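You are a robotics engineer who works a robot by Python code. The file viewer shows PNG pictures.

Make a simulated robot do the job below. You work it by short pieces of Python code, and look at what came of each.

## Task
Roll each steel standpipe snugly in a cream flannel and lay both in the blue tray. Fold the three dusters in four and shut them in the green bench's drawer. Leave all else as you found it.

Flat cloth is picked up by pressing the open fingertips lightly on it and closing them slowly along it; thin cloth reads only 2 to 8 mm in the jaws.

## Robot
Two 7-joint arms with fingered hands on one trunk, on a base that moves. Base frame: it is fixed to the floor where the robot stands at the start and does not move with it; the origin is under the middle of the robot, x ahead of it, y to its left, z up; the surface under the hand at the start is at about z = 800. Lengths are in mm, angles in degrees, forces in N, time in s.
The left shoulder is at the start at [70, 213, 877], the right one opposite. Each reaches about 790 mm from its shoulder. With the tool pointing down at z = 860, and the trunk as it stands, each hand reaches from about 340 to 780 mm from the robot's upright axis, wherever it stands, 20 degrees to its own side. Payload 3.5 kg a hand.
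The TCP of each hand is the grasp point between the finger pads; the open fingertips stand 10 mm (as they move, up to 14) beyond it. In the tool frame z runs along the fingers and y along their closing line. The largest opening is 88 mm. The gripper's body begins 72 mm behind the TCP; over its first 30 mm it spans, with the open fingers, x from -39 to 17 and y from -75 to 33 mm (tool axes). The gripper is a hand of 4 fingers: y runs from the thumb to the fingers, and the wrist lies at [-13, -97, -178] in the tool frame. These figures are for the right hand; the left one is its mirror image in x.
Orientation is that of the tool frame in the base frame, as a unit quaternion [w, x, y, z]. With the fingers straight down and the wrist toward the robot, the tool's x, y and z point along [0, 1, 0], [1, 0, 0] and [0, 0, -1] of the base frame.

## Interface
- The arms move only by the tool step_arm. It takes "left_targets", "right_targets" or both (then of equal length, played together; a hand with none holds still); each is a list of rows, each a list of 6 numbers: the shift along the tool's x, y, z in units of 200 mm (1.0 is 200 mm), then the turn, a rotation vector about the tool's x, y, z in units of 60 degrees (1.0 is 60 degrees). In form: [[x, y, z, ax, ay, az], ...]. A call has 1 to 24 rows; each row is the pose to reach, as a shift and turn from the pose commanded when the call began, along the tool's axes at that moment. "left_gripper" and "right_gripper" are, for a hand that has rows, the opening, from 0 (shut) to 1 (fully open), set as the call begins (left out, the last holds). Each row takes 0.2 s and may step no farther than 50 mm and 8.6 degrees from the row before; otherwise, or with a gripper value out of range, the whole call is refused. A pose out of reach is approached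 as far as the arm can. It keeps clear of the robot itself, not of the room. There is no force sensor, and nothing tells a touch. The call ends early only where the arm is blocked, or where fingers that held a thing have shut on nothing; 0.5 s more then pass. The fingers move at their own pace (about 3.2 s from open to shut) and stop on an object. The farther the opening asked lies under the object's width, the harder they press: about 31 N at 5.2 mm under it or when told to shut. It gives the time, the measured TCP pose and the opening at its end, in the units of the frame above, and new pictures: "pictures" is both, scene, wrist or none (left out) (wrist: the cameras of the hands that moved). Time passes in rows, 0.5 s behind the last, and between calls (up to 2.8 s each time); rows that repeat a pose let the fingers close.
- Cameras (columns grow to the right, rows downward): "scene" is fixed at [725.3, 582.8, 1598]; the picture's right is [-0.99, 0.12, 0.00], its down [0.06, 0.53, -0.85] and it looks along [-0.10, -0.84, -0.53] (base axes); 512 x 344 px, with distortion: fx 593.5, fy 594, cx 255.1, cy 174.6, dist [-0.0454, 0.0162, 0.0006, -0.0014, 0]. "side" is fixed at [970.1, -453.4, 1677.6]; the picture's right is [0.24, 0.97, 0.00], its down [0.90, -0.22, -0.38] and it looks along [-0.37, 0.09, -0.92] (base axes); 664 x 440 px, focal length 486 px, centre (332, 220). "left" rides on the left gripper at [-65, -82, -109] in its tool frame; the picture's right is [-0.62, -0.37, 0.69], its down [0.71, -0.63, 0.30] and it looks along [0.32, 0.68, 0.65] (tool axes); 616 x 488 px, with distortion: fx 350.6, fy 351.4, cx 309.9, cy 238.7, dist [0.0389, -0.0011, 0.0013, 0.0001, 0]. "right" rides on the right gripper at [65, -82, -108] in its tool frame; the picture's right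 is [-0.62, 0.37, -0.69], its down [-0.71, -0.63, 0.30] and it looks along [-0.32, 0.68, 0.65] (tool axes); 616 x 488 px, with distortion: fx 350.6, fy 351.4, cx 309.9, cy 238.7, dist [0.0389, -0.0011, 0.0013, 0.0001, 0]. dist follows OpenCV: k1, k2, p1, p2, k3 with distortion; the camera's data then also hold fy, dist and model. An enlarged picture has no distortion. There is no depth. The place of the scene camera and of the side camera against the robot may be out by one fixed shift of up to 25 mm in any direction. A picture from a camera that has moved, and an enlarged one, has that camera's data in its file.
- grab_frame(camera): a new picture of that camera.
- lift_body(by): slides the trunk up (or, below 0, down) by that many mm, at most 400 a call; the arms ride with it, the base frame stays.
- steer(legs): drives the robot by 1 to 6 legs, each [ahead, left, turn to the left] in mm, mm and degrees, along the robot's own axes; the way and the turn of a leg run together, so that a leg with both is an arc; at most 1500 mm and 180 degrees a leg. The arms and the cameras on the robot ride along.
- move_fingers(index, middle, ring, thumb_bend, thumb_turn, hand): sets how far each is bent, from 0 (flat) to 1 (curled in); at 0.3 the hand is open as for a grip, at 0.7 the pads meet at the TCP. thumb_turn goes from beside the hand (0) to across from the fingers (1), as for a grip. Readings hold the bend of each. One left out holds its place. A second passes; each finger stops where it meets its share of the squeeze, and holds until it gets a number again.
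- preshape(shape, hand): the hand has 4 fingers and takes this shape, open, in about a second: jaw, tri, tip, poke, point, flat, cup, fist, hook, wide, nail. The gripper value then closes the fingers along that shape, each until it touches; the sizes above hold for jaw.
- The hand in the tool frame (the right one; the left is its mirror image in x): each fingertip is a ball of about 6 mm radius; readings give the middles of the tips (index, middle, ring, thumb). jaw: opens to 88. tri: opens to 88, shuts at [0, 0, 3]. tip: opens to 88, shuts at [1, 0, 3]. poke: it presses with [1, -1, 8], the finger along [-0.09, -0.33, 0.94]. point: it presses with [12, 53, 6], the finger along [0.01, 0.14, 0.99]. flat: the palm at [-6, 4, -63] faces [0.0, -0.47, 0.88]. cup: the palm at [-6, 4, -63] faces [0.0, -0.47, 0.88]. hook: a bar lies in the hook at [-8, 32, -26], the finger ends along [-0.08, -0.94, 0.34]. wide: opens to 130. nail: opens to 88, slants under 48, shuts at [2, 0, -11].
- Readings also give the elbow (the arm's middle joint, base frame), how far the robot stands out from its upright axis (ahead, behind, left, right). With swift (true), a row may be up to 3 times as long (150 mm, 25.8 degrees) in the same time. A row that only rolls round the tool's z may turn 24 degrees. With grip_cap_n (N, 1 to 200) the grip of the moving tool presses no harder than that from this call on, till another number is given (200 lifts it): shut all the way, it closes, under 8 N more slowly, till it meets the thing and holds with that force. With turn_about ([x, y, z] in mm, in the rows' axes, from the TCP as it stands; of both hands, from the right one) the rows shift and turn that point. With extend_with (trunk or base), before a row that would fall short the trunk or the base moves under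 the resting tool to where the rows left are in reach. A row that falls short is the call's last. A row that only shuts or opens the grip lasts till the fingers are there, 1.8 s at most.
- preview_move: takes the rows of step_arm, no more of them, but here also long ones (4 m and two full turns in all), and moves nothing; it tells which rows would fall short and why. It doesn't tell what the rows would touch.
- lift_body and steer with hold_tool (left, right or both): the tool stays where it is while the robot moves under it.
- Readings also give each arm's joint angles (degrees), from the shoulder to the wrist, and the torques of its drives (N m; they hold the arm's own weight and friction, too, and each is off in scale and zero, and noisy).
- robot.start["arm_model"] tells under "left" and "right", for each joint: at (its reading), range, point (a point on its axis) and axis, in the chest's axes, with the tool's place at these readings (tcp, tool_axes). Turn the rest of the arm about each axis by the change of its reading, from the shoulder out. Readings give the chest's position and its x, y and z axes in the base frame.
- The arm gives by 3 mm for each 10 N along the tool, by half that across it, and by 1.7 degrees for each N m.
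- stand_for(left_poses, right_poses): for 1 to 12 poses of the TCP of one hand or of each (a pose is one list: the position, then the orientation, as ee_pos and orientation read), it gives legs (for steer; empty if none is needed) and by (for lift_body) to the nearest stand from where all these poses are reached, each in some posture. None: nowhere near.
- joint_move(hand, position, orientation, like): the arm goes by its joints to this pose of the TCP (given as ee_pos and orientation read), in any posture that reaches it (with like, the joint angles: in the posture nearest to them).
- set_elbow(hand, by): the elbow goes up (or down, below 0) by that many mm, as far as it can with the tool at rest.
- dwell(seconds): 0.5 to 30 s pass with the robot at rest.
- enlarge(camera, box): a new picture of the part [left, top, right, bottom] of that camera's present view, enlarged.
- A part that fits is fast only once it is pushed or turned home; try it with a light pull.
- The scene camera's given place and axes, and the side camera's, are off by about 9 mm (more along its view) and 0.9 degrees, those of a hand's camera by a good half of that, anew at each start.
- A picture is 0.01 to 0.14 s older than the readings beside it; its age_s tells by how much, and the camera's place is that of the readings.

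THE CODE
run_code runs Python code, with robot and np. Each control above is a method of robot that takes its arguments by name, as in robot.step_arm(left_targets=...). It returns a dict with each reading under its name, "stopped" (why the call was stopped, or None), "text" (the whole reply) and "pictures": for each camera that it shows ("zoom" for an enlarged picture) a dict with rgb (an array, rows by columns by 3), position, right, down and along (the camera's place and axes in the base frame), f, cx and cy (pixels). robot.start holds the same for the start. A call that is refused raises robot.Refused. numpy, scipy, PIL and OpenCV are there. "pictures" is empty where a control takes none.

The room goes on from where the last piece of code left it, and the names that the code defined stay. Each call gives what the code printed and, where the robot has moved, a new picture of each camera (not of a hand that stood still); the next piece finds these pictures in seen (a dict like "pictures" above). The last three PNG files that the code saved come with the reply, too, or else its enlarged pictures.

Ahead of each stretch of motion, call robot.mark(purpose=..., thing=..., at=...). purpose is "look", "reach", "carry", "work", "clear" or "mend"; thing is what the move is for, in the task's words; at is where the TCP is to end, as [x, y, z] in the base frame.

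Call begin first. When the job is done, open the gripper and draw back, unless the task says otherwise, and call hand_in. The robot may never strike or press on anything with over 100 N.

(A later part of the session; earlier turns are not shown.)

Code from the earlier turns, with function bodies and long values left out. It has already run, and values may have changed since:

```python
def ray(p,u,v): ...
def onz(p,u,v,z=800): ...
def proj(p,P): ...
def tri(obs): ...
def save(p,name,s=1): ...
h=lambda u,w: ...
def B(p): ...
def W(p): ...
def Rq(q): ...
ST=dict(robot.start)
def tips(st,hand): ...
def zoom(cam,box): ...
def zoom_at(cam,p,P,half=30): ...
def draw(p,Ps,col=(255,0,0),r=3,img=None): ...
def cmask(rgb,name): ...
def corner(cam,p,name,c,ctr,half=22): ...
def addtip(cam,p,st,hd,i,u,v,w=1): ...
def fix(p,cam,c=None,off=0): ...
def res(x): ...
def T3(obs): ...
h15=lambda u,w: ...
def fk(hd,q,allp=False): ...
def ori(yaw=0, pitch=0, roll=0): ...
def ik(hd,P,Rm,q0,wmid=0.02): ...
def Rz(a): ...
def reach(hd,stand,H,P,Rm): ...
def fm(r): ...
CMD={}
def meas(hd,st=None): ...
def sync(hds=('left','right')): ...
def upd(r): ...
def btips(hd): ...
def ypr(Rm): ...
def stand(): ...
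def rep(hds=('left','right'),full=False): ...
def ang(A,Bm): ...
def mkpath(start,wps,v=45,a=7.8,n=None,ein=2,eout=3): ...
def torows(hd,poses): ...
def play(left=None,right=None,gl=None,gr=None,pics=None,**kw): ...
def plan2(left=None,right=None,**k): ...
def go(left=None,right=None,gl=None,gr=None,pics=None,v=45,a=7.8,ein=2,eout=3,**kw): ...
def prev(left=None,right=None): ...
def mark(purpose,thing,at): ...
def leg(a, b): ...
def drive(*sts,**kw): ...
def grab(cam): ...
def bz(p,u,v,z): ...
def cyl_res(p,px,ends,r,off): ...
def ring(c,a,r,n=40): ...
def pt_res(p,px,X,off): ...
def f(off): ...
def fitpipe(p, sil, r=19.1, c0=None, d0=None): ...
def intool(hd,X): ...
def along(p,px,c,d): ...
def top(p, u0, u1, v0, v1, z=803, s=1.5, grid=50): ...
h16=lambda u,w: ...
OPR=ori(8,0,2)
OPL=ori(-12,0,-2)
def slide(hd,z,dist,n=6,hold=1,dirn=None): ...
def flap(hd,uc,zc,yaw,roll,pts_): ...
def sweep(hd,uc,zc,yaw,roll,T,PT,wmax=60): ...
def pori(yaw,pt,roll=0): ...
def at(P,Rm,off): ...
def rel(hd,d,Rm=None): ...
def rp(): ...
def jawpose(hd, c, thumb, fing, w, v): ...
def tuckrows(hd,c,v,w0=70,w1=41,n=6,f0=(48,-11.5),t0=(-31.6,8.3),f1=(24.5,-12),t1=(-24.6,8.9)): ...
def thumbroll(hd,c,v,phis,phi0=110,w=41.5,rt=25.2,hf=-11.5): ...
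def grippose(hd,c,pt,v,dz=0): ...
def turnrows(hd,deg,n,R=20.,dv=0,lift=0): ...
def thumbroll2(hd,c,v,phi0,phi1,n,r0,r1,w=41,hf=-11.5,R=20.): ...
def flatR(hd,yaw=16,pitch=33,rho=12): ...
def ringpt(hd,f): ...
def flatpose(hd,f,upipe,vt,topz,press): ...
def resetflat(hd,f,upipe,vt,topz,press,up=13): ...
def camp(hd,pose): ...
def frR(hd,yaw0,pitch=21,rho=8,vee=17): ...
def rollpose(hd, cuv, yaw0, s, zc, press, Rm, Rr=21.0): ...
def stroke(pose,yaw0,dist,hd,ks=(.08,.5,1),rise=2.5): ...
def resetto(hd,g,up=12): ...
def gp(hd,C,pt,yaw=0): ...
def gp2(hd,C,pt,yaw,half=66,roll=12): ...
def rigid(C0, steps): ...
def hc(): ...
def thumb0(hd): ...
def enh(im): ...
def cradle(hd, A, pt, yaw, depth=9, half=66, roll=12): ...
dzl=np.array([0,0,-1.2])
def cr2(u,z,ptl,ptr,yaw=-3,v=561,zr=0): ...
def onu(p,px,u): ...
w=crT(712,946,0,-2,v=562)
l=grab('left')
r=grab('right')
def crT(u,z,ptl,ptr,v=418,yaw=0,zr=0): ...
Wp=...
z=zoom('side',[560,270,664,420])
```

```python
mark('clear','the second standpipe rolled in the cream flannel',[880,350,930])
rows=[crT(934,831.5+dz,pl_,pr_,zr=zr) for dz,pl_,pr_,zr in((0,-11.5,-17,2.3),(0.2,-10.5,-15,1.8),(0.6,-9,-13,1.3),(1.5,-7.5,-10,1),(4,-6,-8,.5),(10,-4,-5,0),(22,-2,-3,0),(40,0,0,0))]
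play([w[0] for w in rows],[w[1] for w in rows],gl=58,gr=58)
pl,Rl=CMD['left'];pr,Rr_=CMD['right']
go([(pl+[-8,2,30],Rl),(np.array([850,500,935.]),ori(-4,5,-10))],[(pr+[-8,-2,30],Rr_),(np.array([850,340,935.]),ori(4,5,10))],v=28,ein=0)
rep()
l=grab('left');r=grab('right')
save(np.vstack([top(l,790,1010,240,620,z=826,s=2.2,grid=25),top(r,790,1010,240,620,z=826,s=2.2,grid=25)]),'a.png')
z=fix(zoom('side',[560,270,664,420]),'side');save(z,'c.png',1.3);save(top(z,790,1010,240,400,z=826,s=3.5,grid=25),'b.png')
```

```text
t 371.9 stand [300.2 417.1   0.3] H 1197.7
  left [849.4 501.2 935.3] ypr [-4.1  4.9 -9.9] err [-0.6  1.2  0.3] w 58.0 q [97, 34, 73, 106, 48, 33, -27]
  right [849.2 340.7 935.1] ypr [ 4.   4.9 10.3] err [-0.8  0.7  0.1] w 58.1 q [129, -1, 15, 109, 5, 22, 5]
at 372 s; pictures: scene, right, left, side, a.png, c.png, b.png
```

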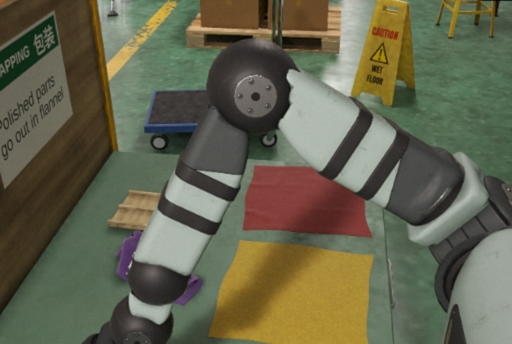

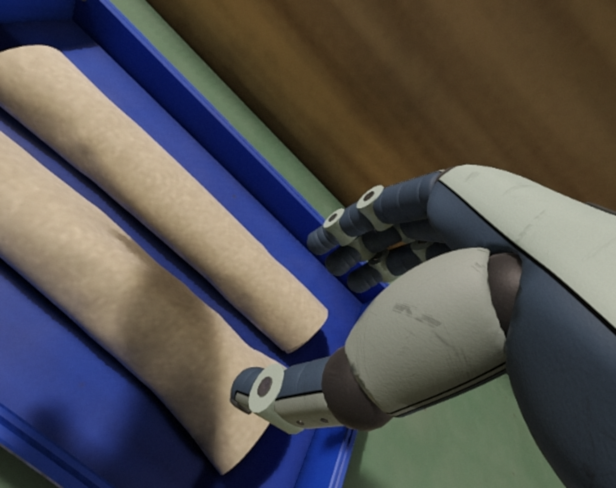

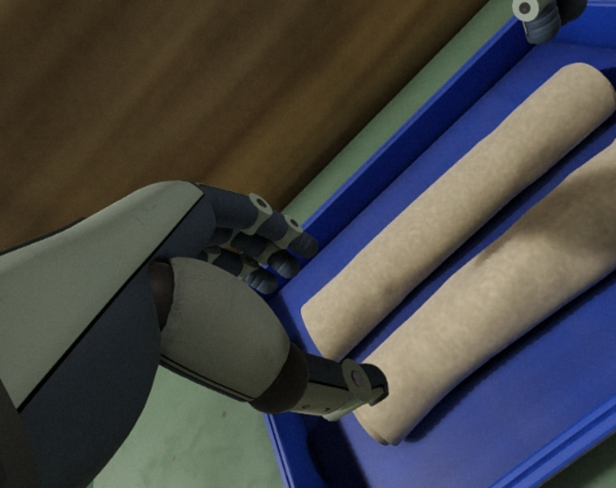

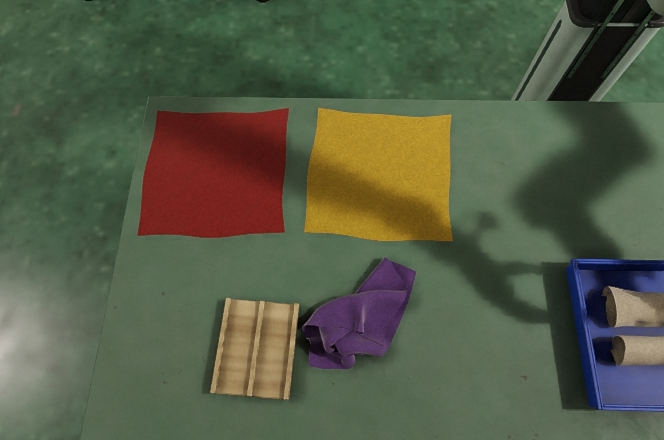

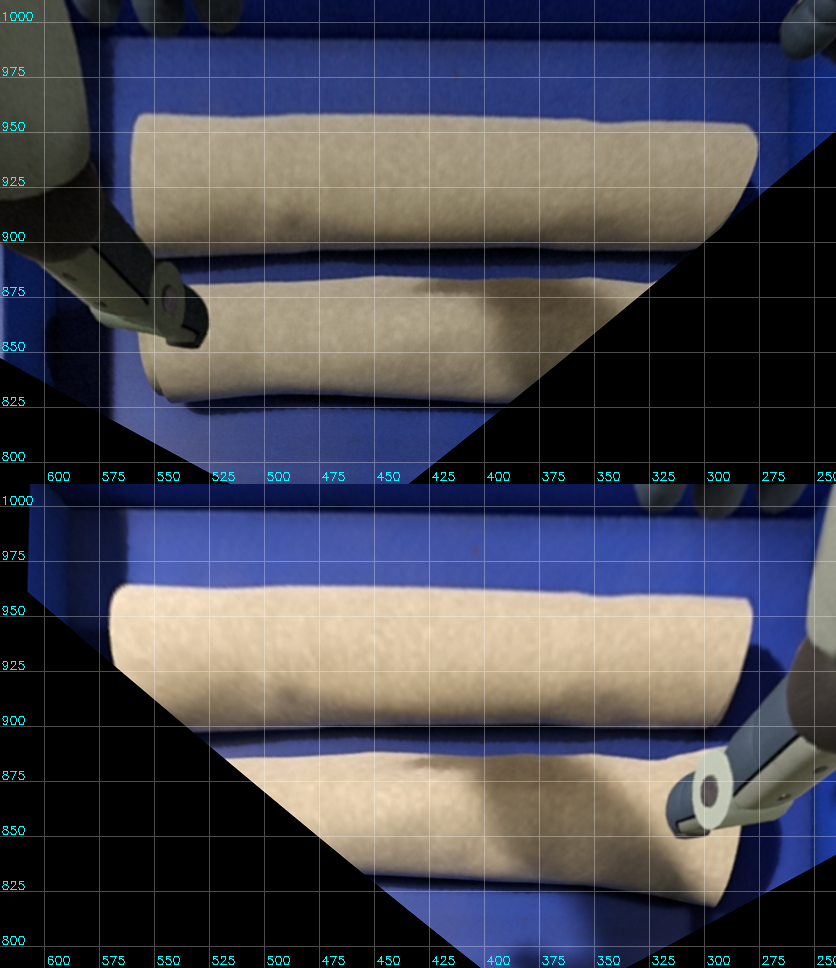

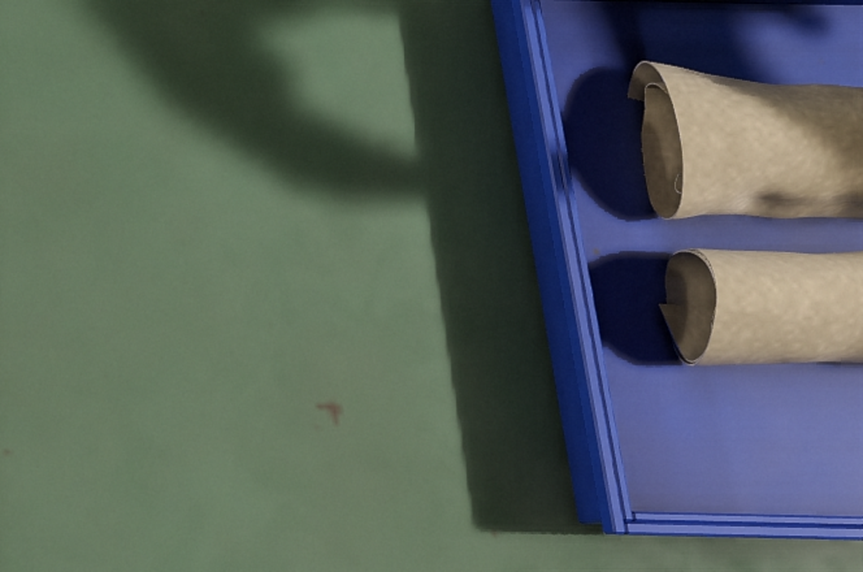

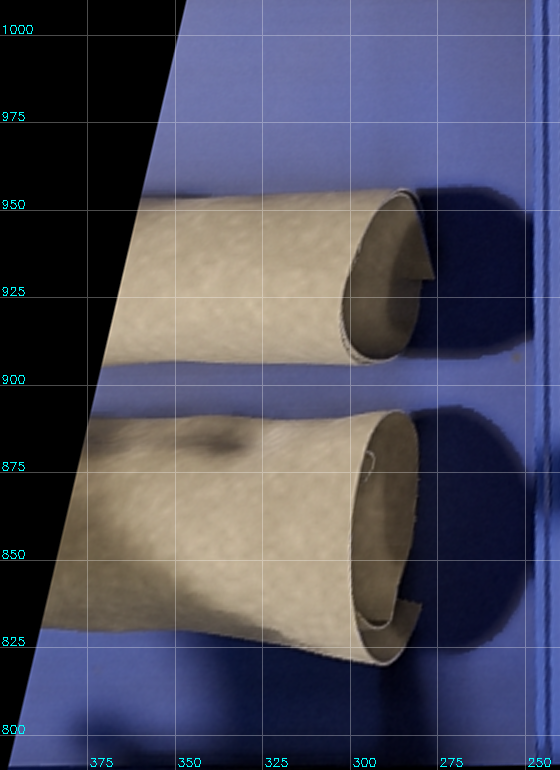

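```python
print([k for k in ST.keys()])
for k in ST:
    if 'stand' in k or 'out' in k or 'chest' in k or 'robot' in k: print(k,ST[k])
print(robot.start['text'][:1500])
z=fix(zoom('side',[285,240,435,385]),'side');save(z,'a.png',1.6)
z2=fix(zoom('scene',[360,220,430,330]),'scene');save(z2,'b.png',1.5)
```

```text
['stopped', 'text', 'time', 'left_ee_pos', 'left_orientation', 'left_width', 'left_shape', 'left_bend', 'left_fingertips', 'left_joint angles', 'left_joint torques', 'left_elbow', 'right_ee_pos', 'right_orientation', 'right_width', 'right_shape', 'right_bend', 'right_fingertips', 'right_joint angles', 'right_joint torques', 'right_elbow', 'trunk travel left (down, up)', 'robot x, y, heading', 'stands out', 'chest position', 'chest axes', 'pictures', 'arm_model', "left joints allow a turn about the tool's z of", "right joints allow a turn about the tool's z of", 'stopped in row 6 (right hand)']
robot x, y, heading [396.8, 326.6, -14.5]
stands out [610.0, 260.0, 420.0, 270.0]
chest position [400.5, 330.0, 1197.7]
chest axes [[0.9674, -0.2533, -0.0036], [0.2533, 0.9674, -0.0004], [0.0036, -0.0005, 1.0]]
left joints allow a turn about the tool's z of [230.0, -100.0]
right joints allow a turn about the tool's z of [110.0, -240.0]
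time: 0.0
left_ee_pos: [432.1, -78.2, 1006.5]
left_orientation: [0.001, 0.704, 0.71, 0.001]
left_width: 87.6
left_shape: jaw
left_bend: [0.3, 0.3, 0.3, 0.3, 0.97]
left_fingertips: [[-4.9, 49.2, 1.7], [8.8, 50.1, 3.0], [22.4, 50.0, -0.2], [-0.1, -49.6, 1.3]]
left_joint angles: [162.9, -14.2, 64.9, 63.2, 76.4, -46.0, -14.5]
left_joint torques: [7.14, 11.35, 0.33, -5.55, -0.27, 0.54, 0.05]
left_elbow: [164.1, 114.9, 1140.0]
right_ee_pos: [318.4, -461.0, 985.6]
right_orientation: [0.001, 0.705, 0.709, 0.001]
right_width: 87.6
right_shape: jaw
right_bend: [0.3, 0.3, 0.3, 0.3, 0.97]
right_fingertips: [[4.4, 48.5, 1.9], [-9.3, 49.7, 3.3], [-22.9, 50.0, 0.7], [0.4, -49.3, 0.9]]
right_joint angles: [169.8, 0.9, -84.6, 92.5, -81.6, -42.3, -4.8]
right_joint torques: [3.61, -5.74, -0.89, -5.15, -0.08, 0.48, 0.04]
right_elbow: [125.1, -245.9, 1165.8]
trunk travel left (down, up): [-440.0, 400.0]
robot x, y, heading: [1.8, 0.5, 0.0]
stands out: [490.0, 260.0, 280.0, 510.0]
chest position: [1.6, -1.5, 876.6]
chest axes: [[1.0, 0.0, -0.0017], [0.0, 1.0, 0.0017], [0.0017, -0.0017, 1.0]]
at 372 s; pictures: a.png, b.png
```

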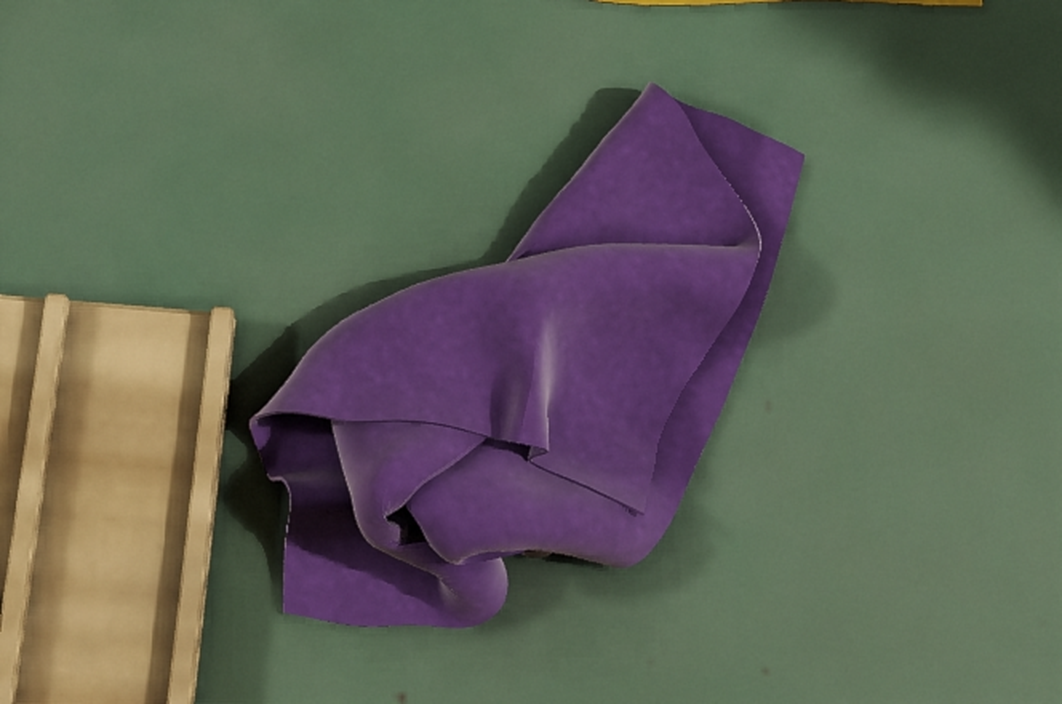

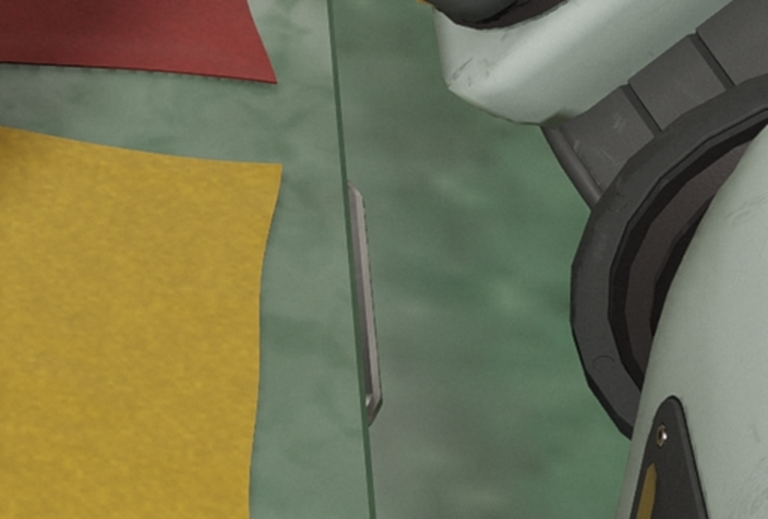

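```python
for st in[(40,-470,0),(0,-470,0),(40,-520,0),(-60,-470,0)]:
  for H in (1199,1100):
    out=[]
    for u_ in(383,240,100):
        q,e,m=reach('left',st,H,(u_,-308,680),ori(0,42,0));out.append((q.round(0).astype(int).tolist(),round(float(e),1),round(float(m))))
    print(st,H,out)
    out=[]
    for hd,v_,Rm in(('left',-345,OPL),('right',-525,OPR)):
        q,e,m=reach(hd,st,H,(712,v_,808),Rm);out.append((q.round(0).astype(int).tolist(),round(float(e),1),round(float(m))))
    print('    fold',out)
s=grab('side');print(bz(s,470,92,300),bz(s,470,92,200))
```

```text
(40, -470, 0) 1199 [([54, 2, 13, 88, 18, 114, 6], 0.0, 1), ([45, -3, 4, 94, 0, 115, -4], 60.6, 0), ([-19, 1, -22, 2, -62, 115, -61], 55.9, 0)]
    fold [([82, 13, 60, 46, 27, 2, -58], 0.0, 36), ([83, -1, 47, 40, 27, 0, -39], 0.0, 22)]
(40, -470, 0) 1100 [([75, -1, 7, 117, 0, 115, -7], 24.5, 0), ([69, -2, 6, 128, 0, 115, -6], 95.4, 0), ([53, -3, 5, 127, 0, 115, -5], 157.0, 0)]
    fold [([97, 17, 56, 61, 34, 1, -49], 0.0, 40), ([100, 3, 46, 57, 33, -2, -31], 0.0, 26)]
(0, -470, 0) 1199 [([57, 2, 14, 85, 22, 107, 9], 0.0, 8), ([49, -3, 4, 94, 0, 115, -5], 43.3, 0), ([33, -4, 3, 89, 0, 115, -4], 97.7, 0)]
    fold [([74, -4, 9, 11, 0, -27, -13], 2.3, 9), ([74, -13, -6, 11, 0, -25, 7], 9.7, 9)]
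(0, -470, 0) 1100 [([76, 0, 7, 113, 0, 115, -7], 3.5, 0), ([72, -1, 6, 126, 0, 115, -6], 76.2, 0), ([59, -3, 5, 129, 0, 115, -6], 140.6, 0)]
    fold [([94, 7, 48, 39, 30, -14, -48], 0.0, 30), ([93, -7, 35, 32, 27, -18, -29], 0.0, 16)]
(40, -520, 0) 1199 [([54, 4, 6, 89, 16, 114, 11], 0.0, 1), ([46, 0, -2, 95, 0, 115, 2], 61.4, 0), ([-19, -4, 21, 2, 62, 115, 60], 57.4, 0)]
    fold [([84, 18, 54, 49, 23, -1, -57], 0.0, 41), ([80, -13, 36, 26, 27, -9, -29], 0.0, 10)]
(40, -520, 0) 1100 [([76, 0, -2, 118, 0, 115, 2], 24.8, 0), ([69, -1, -3, 129, 0, 115, 2], 96.0, 0), ([54, -1, -2, 128, 0, 115, 2], 158.0, 0)]
    fold [([99, 23, 52, 63, 30, -2, -51], 0.0, 46), ([96, -4, 51, 47, 38, -2, -34], 0.0, 19)]
(-60, -470, 0) 1199 [([60, -3, -3, 78, -29, 97, -27], 0.0, 18), ([52, -2, 4, 91, 0, 115, -5], 15.3, 0), ([41, -3, 3, 94, 0, 115, -4], 76.6, 0)]
    fold [([75, -4, 9, 11, 0, -20, -13], 49.7, 9), ([74, -12, -6, 11, 0, -19, 7], 56.9, 9)]
(-60, -470, 0) 1100 [([78, 7, 18, 106, 25, 106, 6], 0.0, 9), ([74, -1, 6, 122, 0, 115, -6], 46.4, 0), ([66, -2, 5, 129, 0, 115, -6], 114.1, 0)]
    fold [([84, -4, 8, 11, 0, -32, -11], 26.5, 9), ([84, -12, -3, 11, 0, -30, 6], 33.2, 9)]
[ 11.7 252.  300. ] [-63.7 283.9 200. ]
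at 372 s; pictures: none, as the robot has not moved
```

```python
for v_,pt,z_ in((-550,0,810),(-440,15,890),(-335,29,815)):
    print(reach('left',(87,-435,0),1199,(520,v_,z_),ori(-90,pt,-2)))
z=fix(zoom('side',[120,90,310,250]),'side');save(top(z,410,770,-620,-260,z=804,s=2.4,grid=25),'a.png')
mark('reach','the red duster',[712,-535,810])
r=drive((100,-430,0));print(r['stopped']);rep()
```

```text
(array([  82.9,    2.9,   63.2,   75.7,   26.5,  -10.6, -101.7]), np.float64(0.0017434231024443685), np.float64(25.907146409575926))
(array([103.4,  23.5,  37.7,  99.6,  -9.4, -18.7, -95.6]), np.float64(0.0007598715711556186), np.float64(44.4324626204217))
(array([  85.6,   33.6,   26.9,   81.1,  -38.4,  -37.4, -101.5]), np.float64(0.00044727581760956297), np.float64(45.62411600901765))
None
t 376.6 stand [  91.7 -415.9    0.1] H 1197.8
  left [ 643.3 -334.3  935.5] ypr [ -4.1   4.9 -10. ] err [0. 0. 0.] w 58.0 q [97, 34, 73, 106, 48, 33, -27]
  right [ 643.  -495.3  935.5] ypr [3.9 4.9 9.9] err [0. 0. 0.] w 58.1 q [129, -1, 15, 109, 5, 22, 5]
at 377 s; pictures: scene, right, left, side, a.png
```

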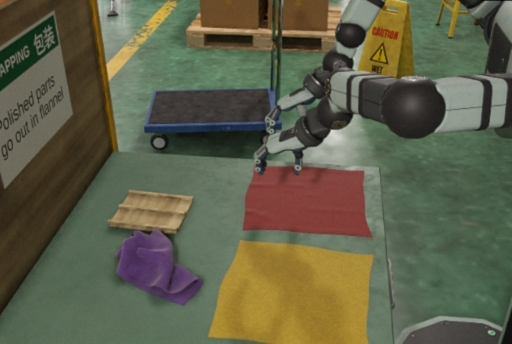

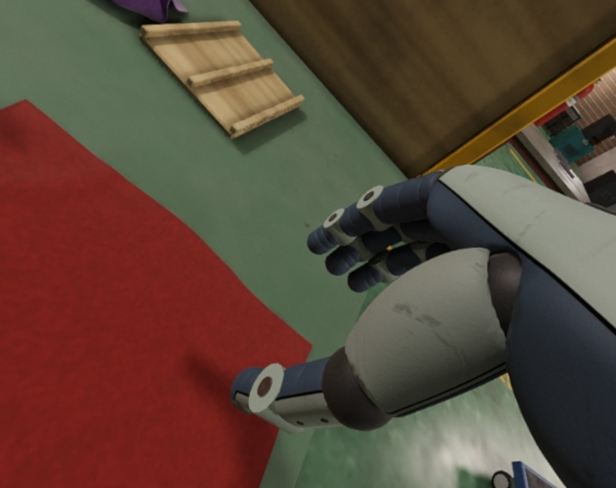

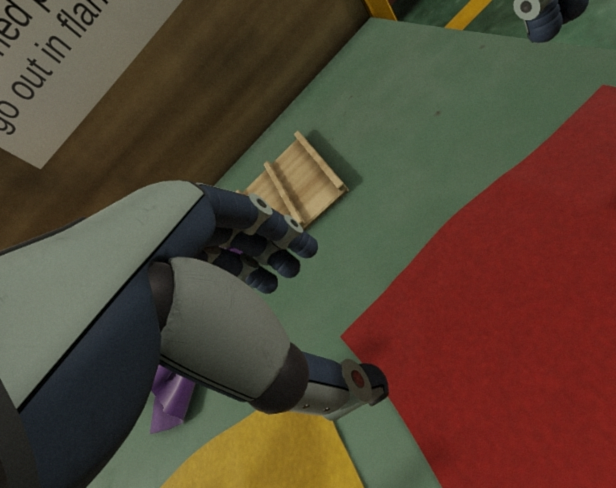

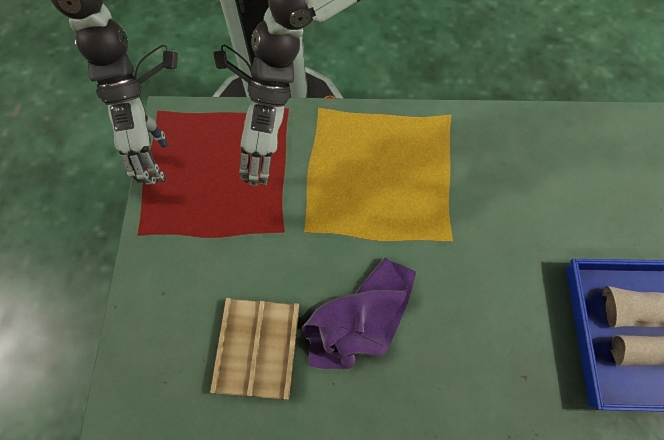

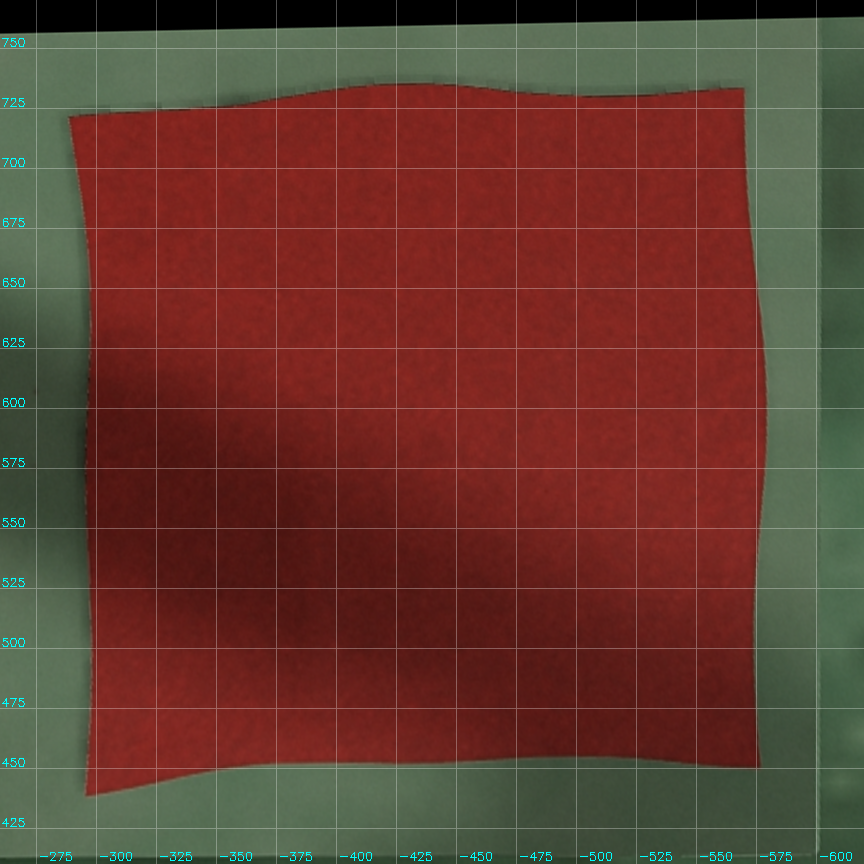

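```python
l=grab('left');r=grab('right')
save(np.vstack([top(l,640,770,-620,-260,z=800.5,s=2.4,grid=25),top(r,640,770,-620,-260,z=800.5,s=2.4,grid=25)]),'a.png')
print(btips('left'),btips('right'))
z=fix(zoom('side',[110,110,300,200]),'side');im=draw(z,W(np.vstack([btips('left'),btips('right')])),(0,255,255),9);save(im,'b.png',1.5)
```

```text
[[ 678.  -342.2  936.9]
 [ 678.9 -328.7  934. ]
 [ 681.5 -313.   934.2]
 [ 607.9 -332.3  929.2]] [[ 677.6 -487.   935.3]
 [ 677.7 -501.   933.9]
 [ 679.6 -515.5  934.2]
 [ 607.1 -498.1  931. ]]
at 377 s; pictures: a.png, b.png
```

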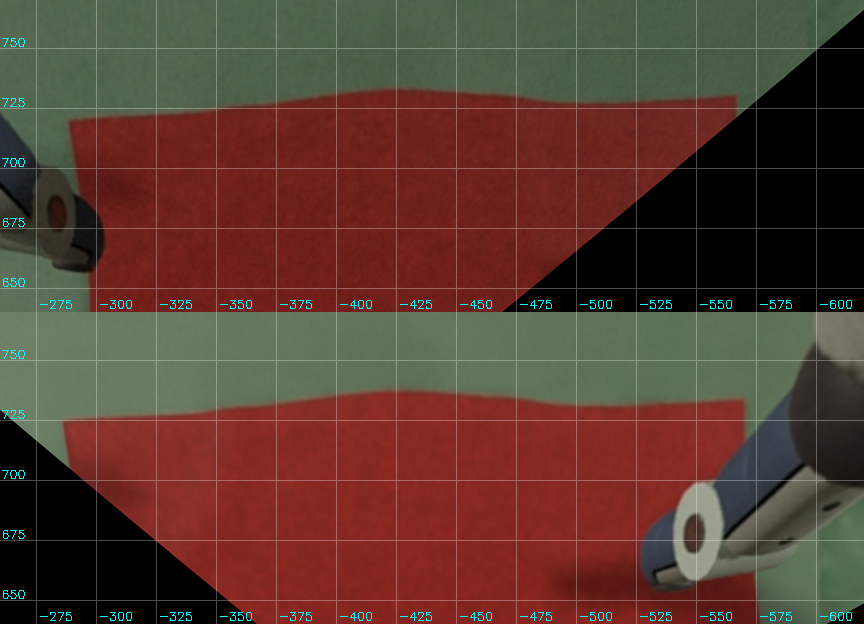

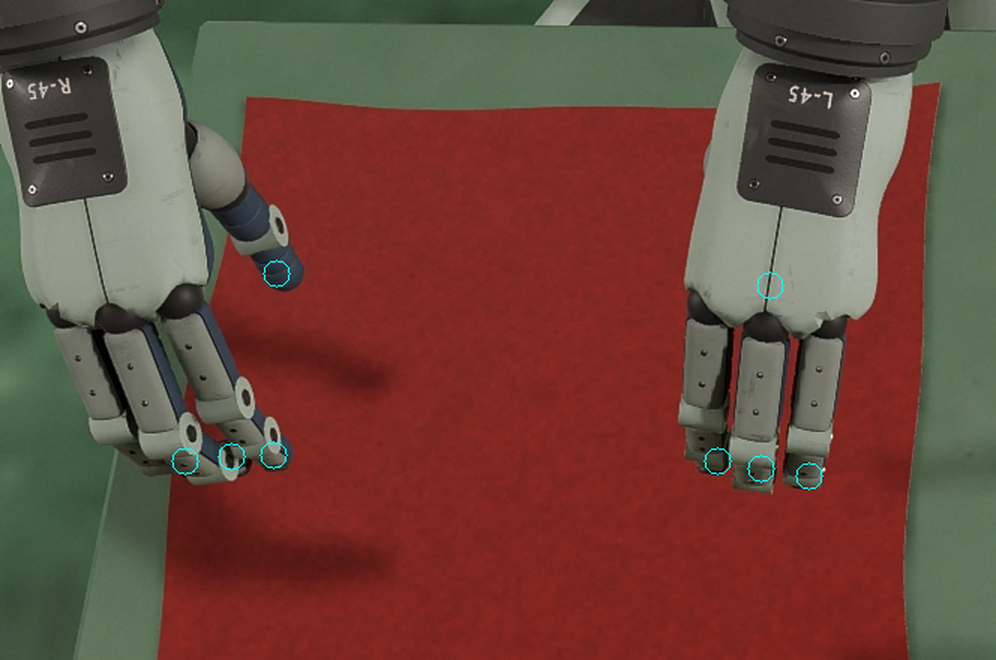

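```python
PINP=np.array([0,0,3.])
def Rp(hd,psi,pt,toe=2):
    sg=1 if hd=='right' else -1
    return Rz(psi)@pori(toe*sg,pt,2*sg)
def ev(psi): return Rz(psi)@np.array([1.,0,0])
def touch(hds,want=2.6,maxstep=5,tries=2):
    # press on until the arms give by about `want` mm
    for _ in range(tries):
        a={}
        for hd in hds:
            e=(meas(hd)[0]-CMD[hd][0])[2]
            if e<want-1.0: a[hd]=[rel(hd,[0,0,-(maxstep if e<1.0 else want-e+.3)*(.7 if e<1.0 else 1)])]
        if not a: break
        play(a.get('left'),a.get('right'))
    rep(hds,True)
psi=2.3
PL=np.array([698.,-327,804]);PR=np.array([707.,-532,806])
mark('reach','the red duster',PR)
go([(PL+[-4,0,45],Rp('left',psi,0)),(PL+[0,0,14],Rp('left',psi,0)),(PL,Rp('left',psi,0))],[(PR+[-4,0,45],Rp('right',psi,0)),(PR+[0,0,14],Rp('right',psi,0)),(PR,Rp('right',psi,0))],gl=26,gr=26,v=24,eout=4)
rep(full=True)
```

```text
t 379.1 stand [  91.6 -416.1    0.1] H 1200.3
  left [ 697.9 -328.6  808.5] ypr [ 0.6  0.3 -2.1] err [-0.1 -1.6  4.5] w 26.0 q [83, 17, 65, 73, 39, 28, -37]
    tips [[-4.6, 19.3, 3.3], [8.7, 18.1, 3.4], [24.3, 19.1, 0.3], [0.3, -18.7, 3.4]] z [805.5 804.9 807.4 805. ] bend [0.59, 0.59, 0.59, 0.59, 1.0] tq [12.83, -0.13, 4.05, -1.0, 0.18, -0.07, -0.06]
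  right [ 707.6 -532.6  811.6] ypr [4.6 0.5 2.2] err [ 0.6 -0.6  5.6] w 26.4 q [103, -4, 8, 76, 5, 11, -1]
    tips [[4.6, 18.3, 3.3], [-9.2, 18.0, 2.8], [-23.2, 19.3, 0.5], [0.1, -19.4, 3.3]] z [808.6 808.6 810.4 808.2] bend [0.59, 0.59, 0.58, 0.58, 1.0] tq [9.71, 1.06, 0.22, -1.9, 0.25, -0.24, -0.07]
at 379 s; pictures: scene, right, left, side
```

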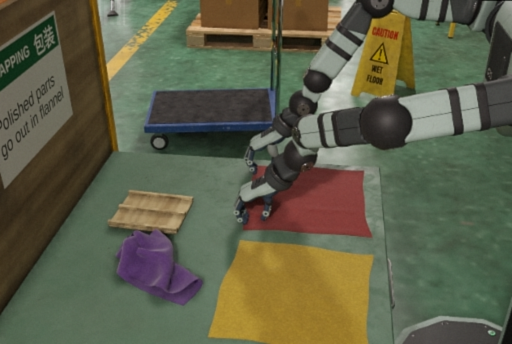

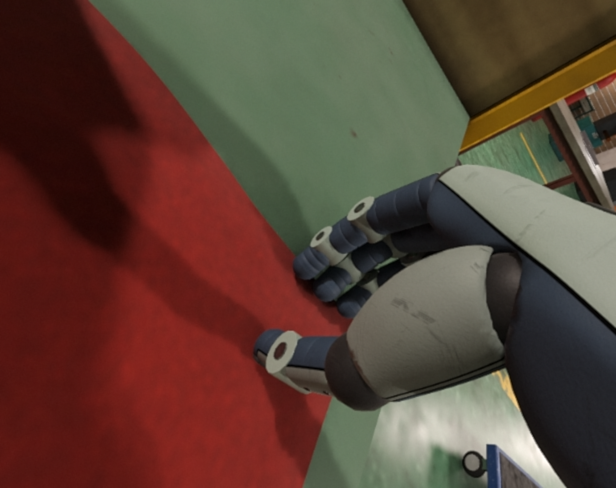

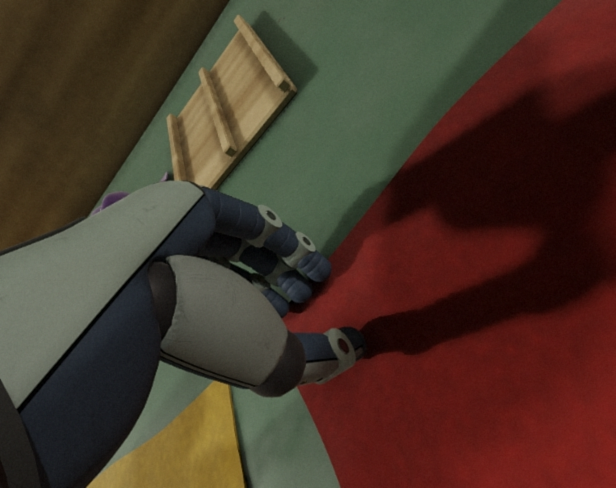

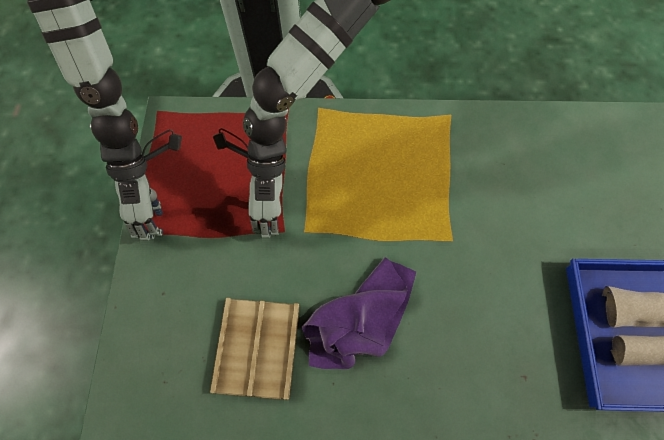

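```python
mark('work','fold the red duster in four',[490,-539,816])
play(slide('left',806,-12.5,n=5,hold=2),slide('right',809,-12.5,n=5,hold=2),gl=0,gr=0,grip_cap_n=22)
def pin(hd): return CMD[hd][0]+CMD[hd][1]@PINP
def foldpath(hd,psi,P0,P1,prof,toe=2):
    # P0,P1: pinch point at start and end; prof: (share of the way, height over the start, pitch)
    out=[]
    for k,h_,pt in prof:
        Rm=Rp(hd,psi,pt,toe);P=P0+(P1-P0)*k;P[2]=P0[2]+h_;out.append((P-Rm@PINP,Rm))
    return out
PROF=[(.015,12,0),(.09,38,4),(.27,68,10),(.5,78,16),(.73,62,22),(.92,30,27),(1,9,29)]
P0L=pin('left');P0R=pin('right');P0L[2]=805.3;P0R[2]=808.2
FL=foldpath('left',psi,P0L,np.array([481.5,-334,0]),PROF);FR=foldpath('right',psi,P0R,np.array([489.5,-539,0]),PROF)
go(FL[:2],FR[:2],v=14,eout=1);rep(full=True)
z=zoom('side',[100,90,310,260]);save(z,'b.png',1.4)
```

```text
t 383.4 stand [  91.7 -416.1    0.1] H 1197.9
  left [ 667.1 -328.7  846.4] ypr [ 0.6  4.  -2. ] err [ 0.2 -1.   0.1] w 0.0 q [88, 23, 67, 90, 45, 38, -29]
    tips [[-6.5, -0.7, 2.3], [10.3, 3.4, 4.2], [23.0, 2.9, 0.1], [2.2, -0.7, 1.5]] z [844.3 842.1 845.7 844.8] bend [0.71, 0.71, 0.71, 0.72, 1.0] tq [14.72, -0.09, 6.77, -0.49, -0.61, 0.49, 0.04]
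  right [ 676.5 -534.6  849.7] ypr [4.6 3.7 1.7] err [ 0.6 -1.1  0.5] w 0.0 q [113, -4, 10, 94, 6, 22, 1]
    tips [[6.5, 2.4, 3.6], [-10.7, 1.3, 2.3], [-23.1, -1.2, -0.1], [-0.5, -4.2, 3.1]] z [846.5 847.2 849.  846.3] bend [0.7, 0.71, 0.72, 0.7, 1.0] tq [13.5, 0.66, 0.89, -3.17, -0.06, 0.59, 0.03]
at 384 s; pictures: scene, right, left, side, b.png
```

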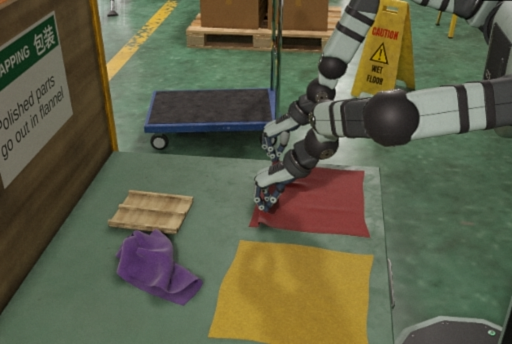

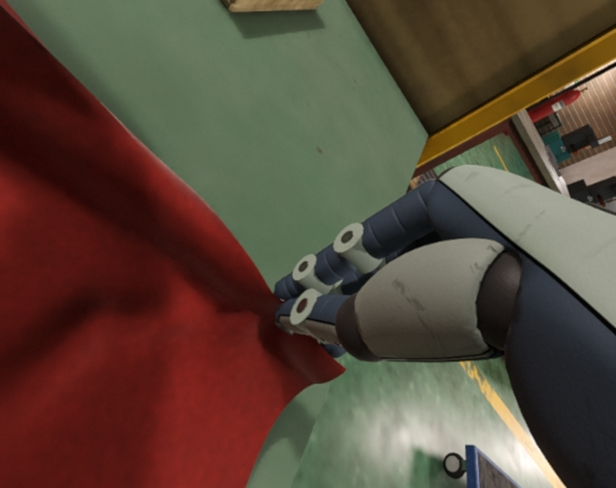

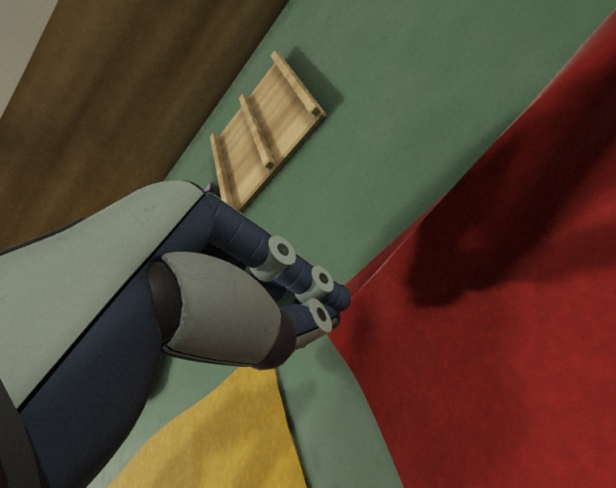

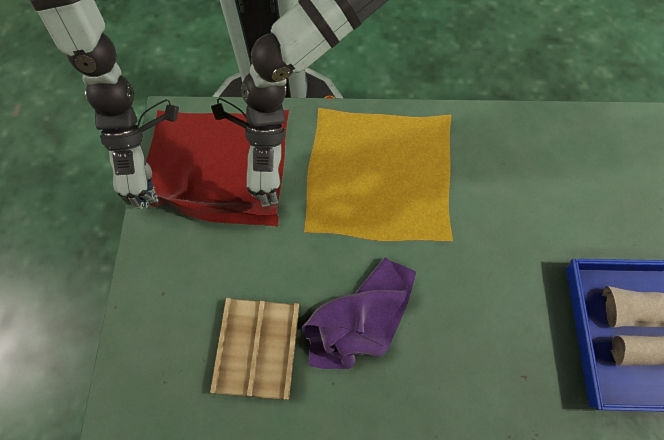

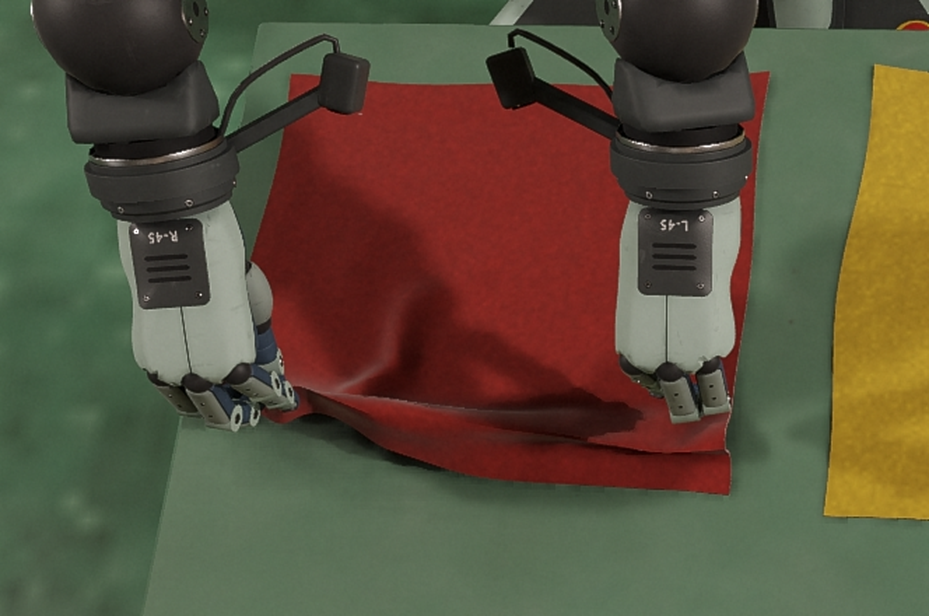

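```python
z=fix(zoom('side',[200,170,300,240]),'side');save(top(z,630,740,-420,-270,z=804,s=5,grid=10),'a.png')
l=grab('left');save(enh(top(l,630,740,-420,-270,z=800.5,s=5,grid=10)),'b.png')
```

```text
at 384 s; pictures: a.png, b.png
```

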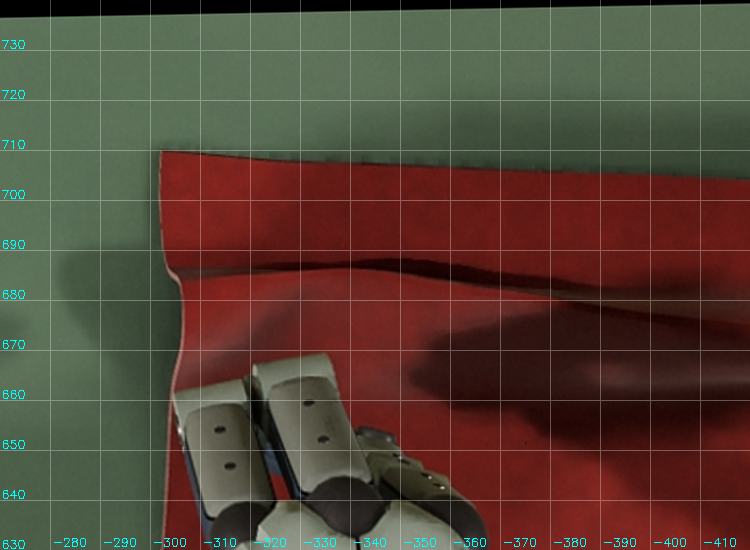

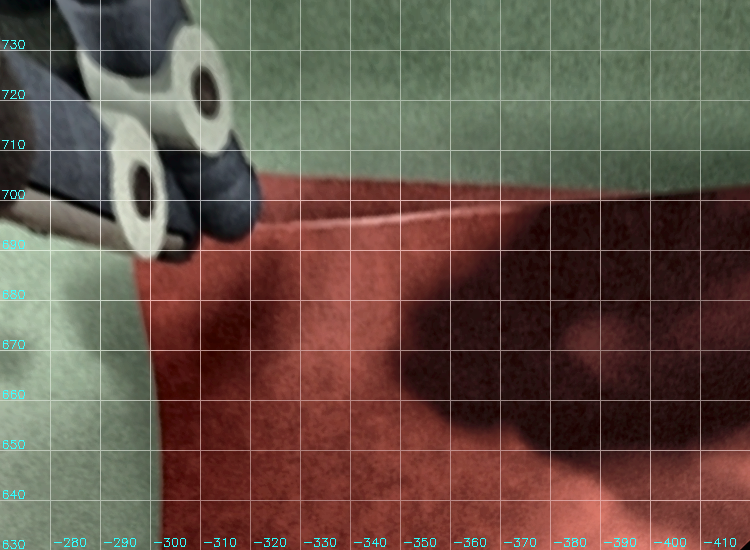

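```python
PL=np.array([680.,-339,806.0]);RmL=Rp('left',0,0)
mark('mend','the red duster',PL)
go([(PL+[-3,4,28],RmL),(PL+[0,0,12],RmL),(PL,RmL)],None,gl=24,v=9)
rep(['left'],True)
play(slide('left',805.8,-12,n=5,hold=2),None,gl=0,grip_cap_n=16)
rep(['left'],True)
P0L=pin('left');P0L[2]=805.3
FL=foldpath('left',psi,P0L,np.array([495.5,-334,0]),[(.0,12,0),(.04,36,4),(.22,60,10),(.48,68,16),(.72,56,22),(.92,28,27),(1,9,29)])
go(FL[:2],None,v=12,eout=1);rep(['left'],True)
z=zoom('side',[100,90,310,260]);save(z,'b.png',1.4)
```

```text
t 385.6 stand [  91.7 -416.1    0.1] H 1198.0
  left [ 680.2 -341.   808.6] ypr [-1.9  0.2 -2. ] err [ 0.2 -2.   2.6] w 23.6 q [84, 18, 64, 78, 40, 31, -36]
    tips [[-4.7, 17.9, 3.4], [8.7, 17.7, 2.4], [23.8, 17.8, -0.6], [-0.4, -19.2, 2.5]] z [805.4 806.  808.4 806. ] bend [0.59, 0.59, 0.59, 0.6, 1.0] tq [13.07, -1.16, 4.94, -0.58, -0.26, -0.15, 0.0]
t 387.7 stand [  91.7 -416.1    0.1] H 1197.9
  left [ 669.3 -340.1  808.6] ypr [-1.9  0.1 -2.1] err [ 1.3 -1.5  2.8] w 0.0 q [85, 19, 64, 82, 40, 32, -34]
    tips [[-5.5, 4.3, 3.7], [10.7, 3.2, 2.1], [23.2, -2.5, 0.5], [0.4, -7.4, 3.1]] z [805.1 806.1 807.2 805.5] bend [0.69, 0.71, 0.72, 0.7, 1.0] tq [12.74, 0.39, 4.62, -0.16, -0.12, -0.06, -0.02]
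t 389.4 stand [  91.7 -416.1    0.1] H 1198.0
  left [ 660.6 -339.8  844.2] ypr [ 0.2  3.8 -1.6] err [-0.3 -1.4 -0.1] w 0.0 q [88, 22, 67, 90, 47, 40, -28]
    tips [[-5.5, 4.3, 3.7], [9.0, 2.3, 2.8], [23.2, -2.5, 0.5], [1.5, -6.1, 2.8]] z [841.  841.3 842.9 841. ] bend [0.68, 0.71, 0.72, 0.7, 1.0] tq [15.26, 0.13, 6.57, -0.66, -0.44, 0.51, 0.04]
at 389 s; pictures: scene, left, side, b.png
```

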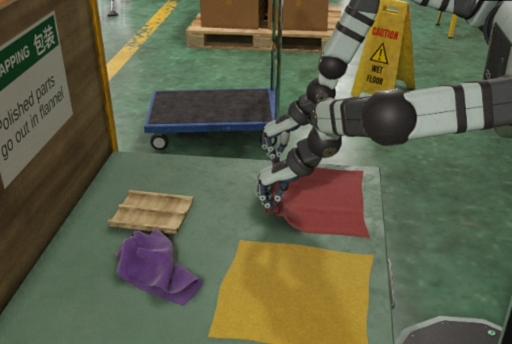

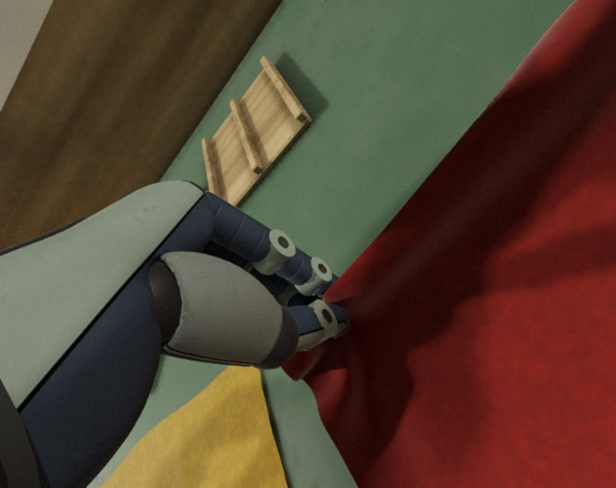

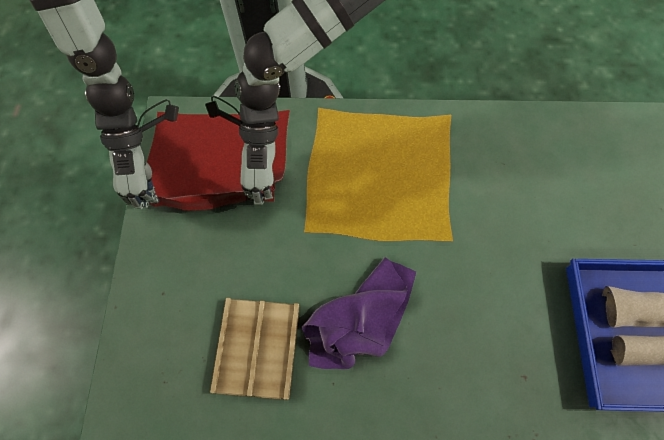

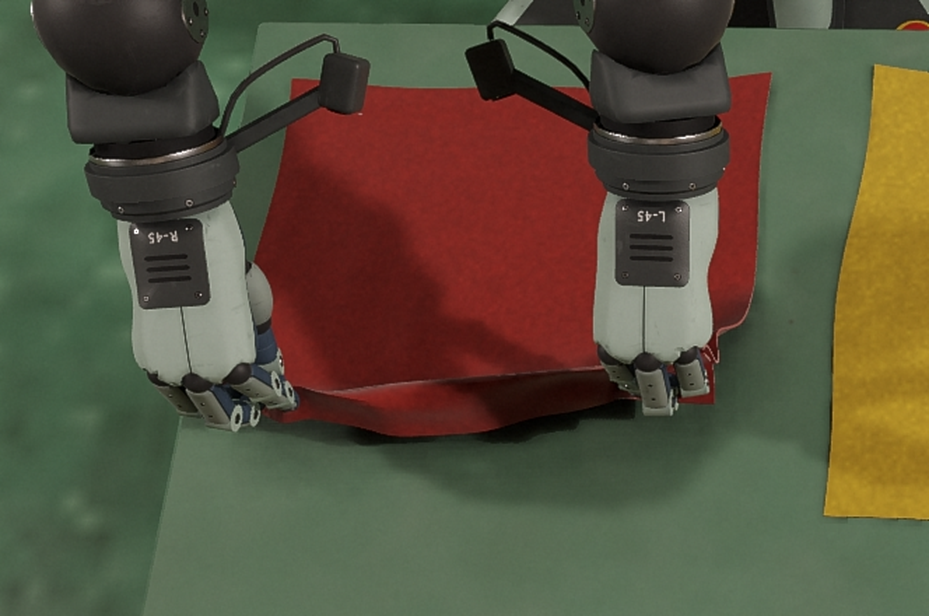

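```python
FR=foldpath('right',psi,P0R,np.array([491.5,-539,0]),PROF)
FL=foldpath('left',psi,P0L,np.array([496.5,-333,0]),[(.0,12,0),(.04,36,4),(.22,60,10),(.48,68,16),(.72,56,22),(.92,28,27),(1,9,29)])
mark('work','fold the red duster in four',FR[-1][0])
prev(FL[2:],FR[2:])
go(FL[2:],FR[2:],v=20,eout=4);rep(full=True)
z=fix(zoom('side',[100,70,310,220]),'side');save(z,'b.png',1.4);save(top(z,400,650,-620,-260,z=806,s=2.4,grid=25),'a.png')
z2=zoom('scene',[260,150,400,250]);save(z2,'c.png',1.8)
```

```text
every row is in reach
left fingertips at the last pose, as now bent (base frame): [[397.0, -457.0, 815.0], [400.0, -442.0, 816.0], [398.0, -427.0, 816.0], [390.0, -448.0, 811.0]]
right fingertips at the last pose, as now bent (base frame): [[340.0, -642.0, 818.0], [336.0, -659.0, 818.0], [331.0, -670.0, 819.0], [334.0, -648.0, 815.0]]
t 394.0 stand [  91.7 -416.1    0.1] H 1197.7
  left [ 494.6 -335.8  818. ] ypr [ 0.1 29.1 -1.2] err [-0.5 -2.8  1.1] w 0.0 q [74, 20, 49, 121, 35, 103, -16]
    tips [[-6.7, 3.2, 4.1], [9.0, 2.3, 2.8], [23.2, -2.5, 0.5], [0.3, -6.3, 1.9]] z [816.1 816.5 815.9 813.3] bend [0.69, 0.71, 0.72, 0.7, 1.0] tq [10.05, 2.61, 2.46, 1.47, 0.03, 1.13, -0.09]
  right [ 489.9 -538.8  820.6] ypr [ 4.3 29.1  1.5] err [-0.2  0.3  0.8] w 0.0 q [75, 24, 47, 125, 63, 104, 10]
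    tips [[6.5, 2.4, 3.6], [-11.1, 0.6, 4.1], [-22.6, -2.2, 0.4], [-0.5, -4.2, 3.1]] z [818.8 817.1 818.7 815.8] bend [0.7, 0.71, 0.72, 0.7, 1.0] tq [8.84, 2.57, 1.84, 1.48, 0.42, 0.43, -0.14]
at 394 s; pictures: scene, right, left, side, b.png, a.png, c.png
```

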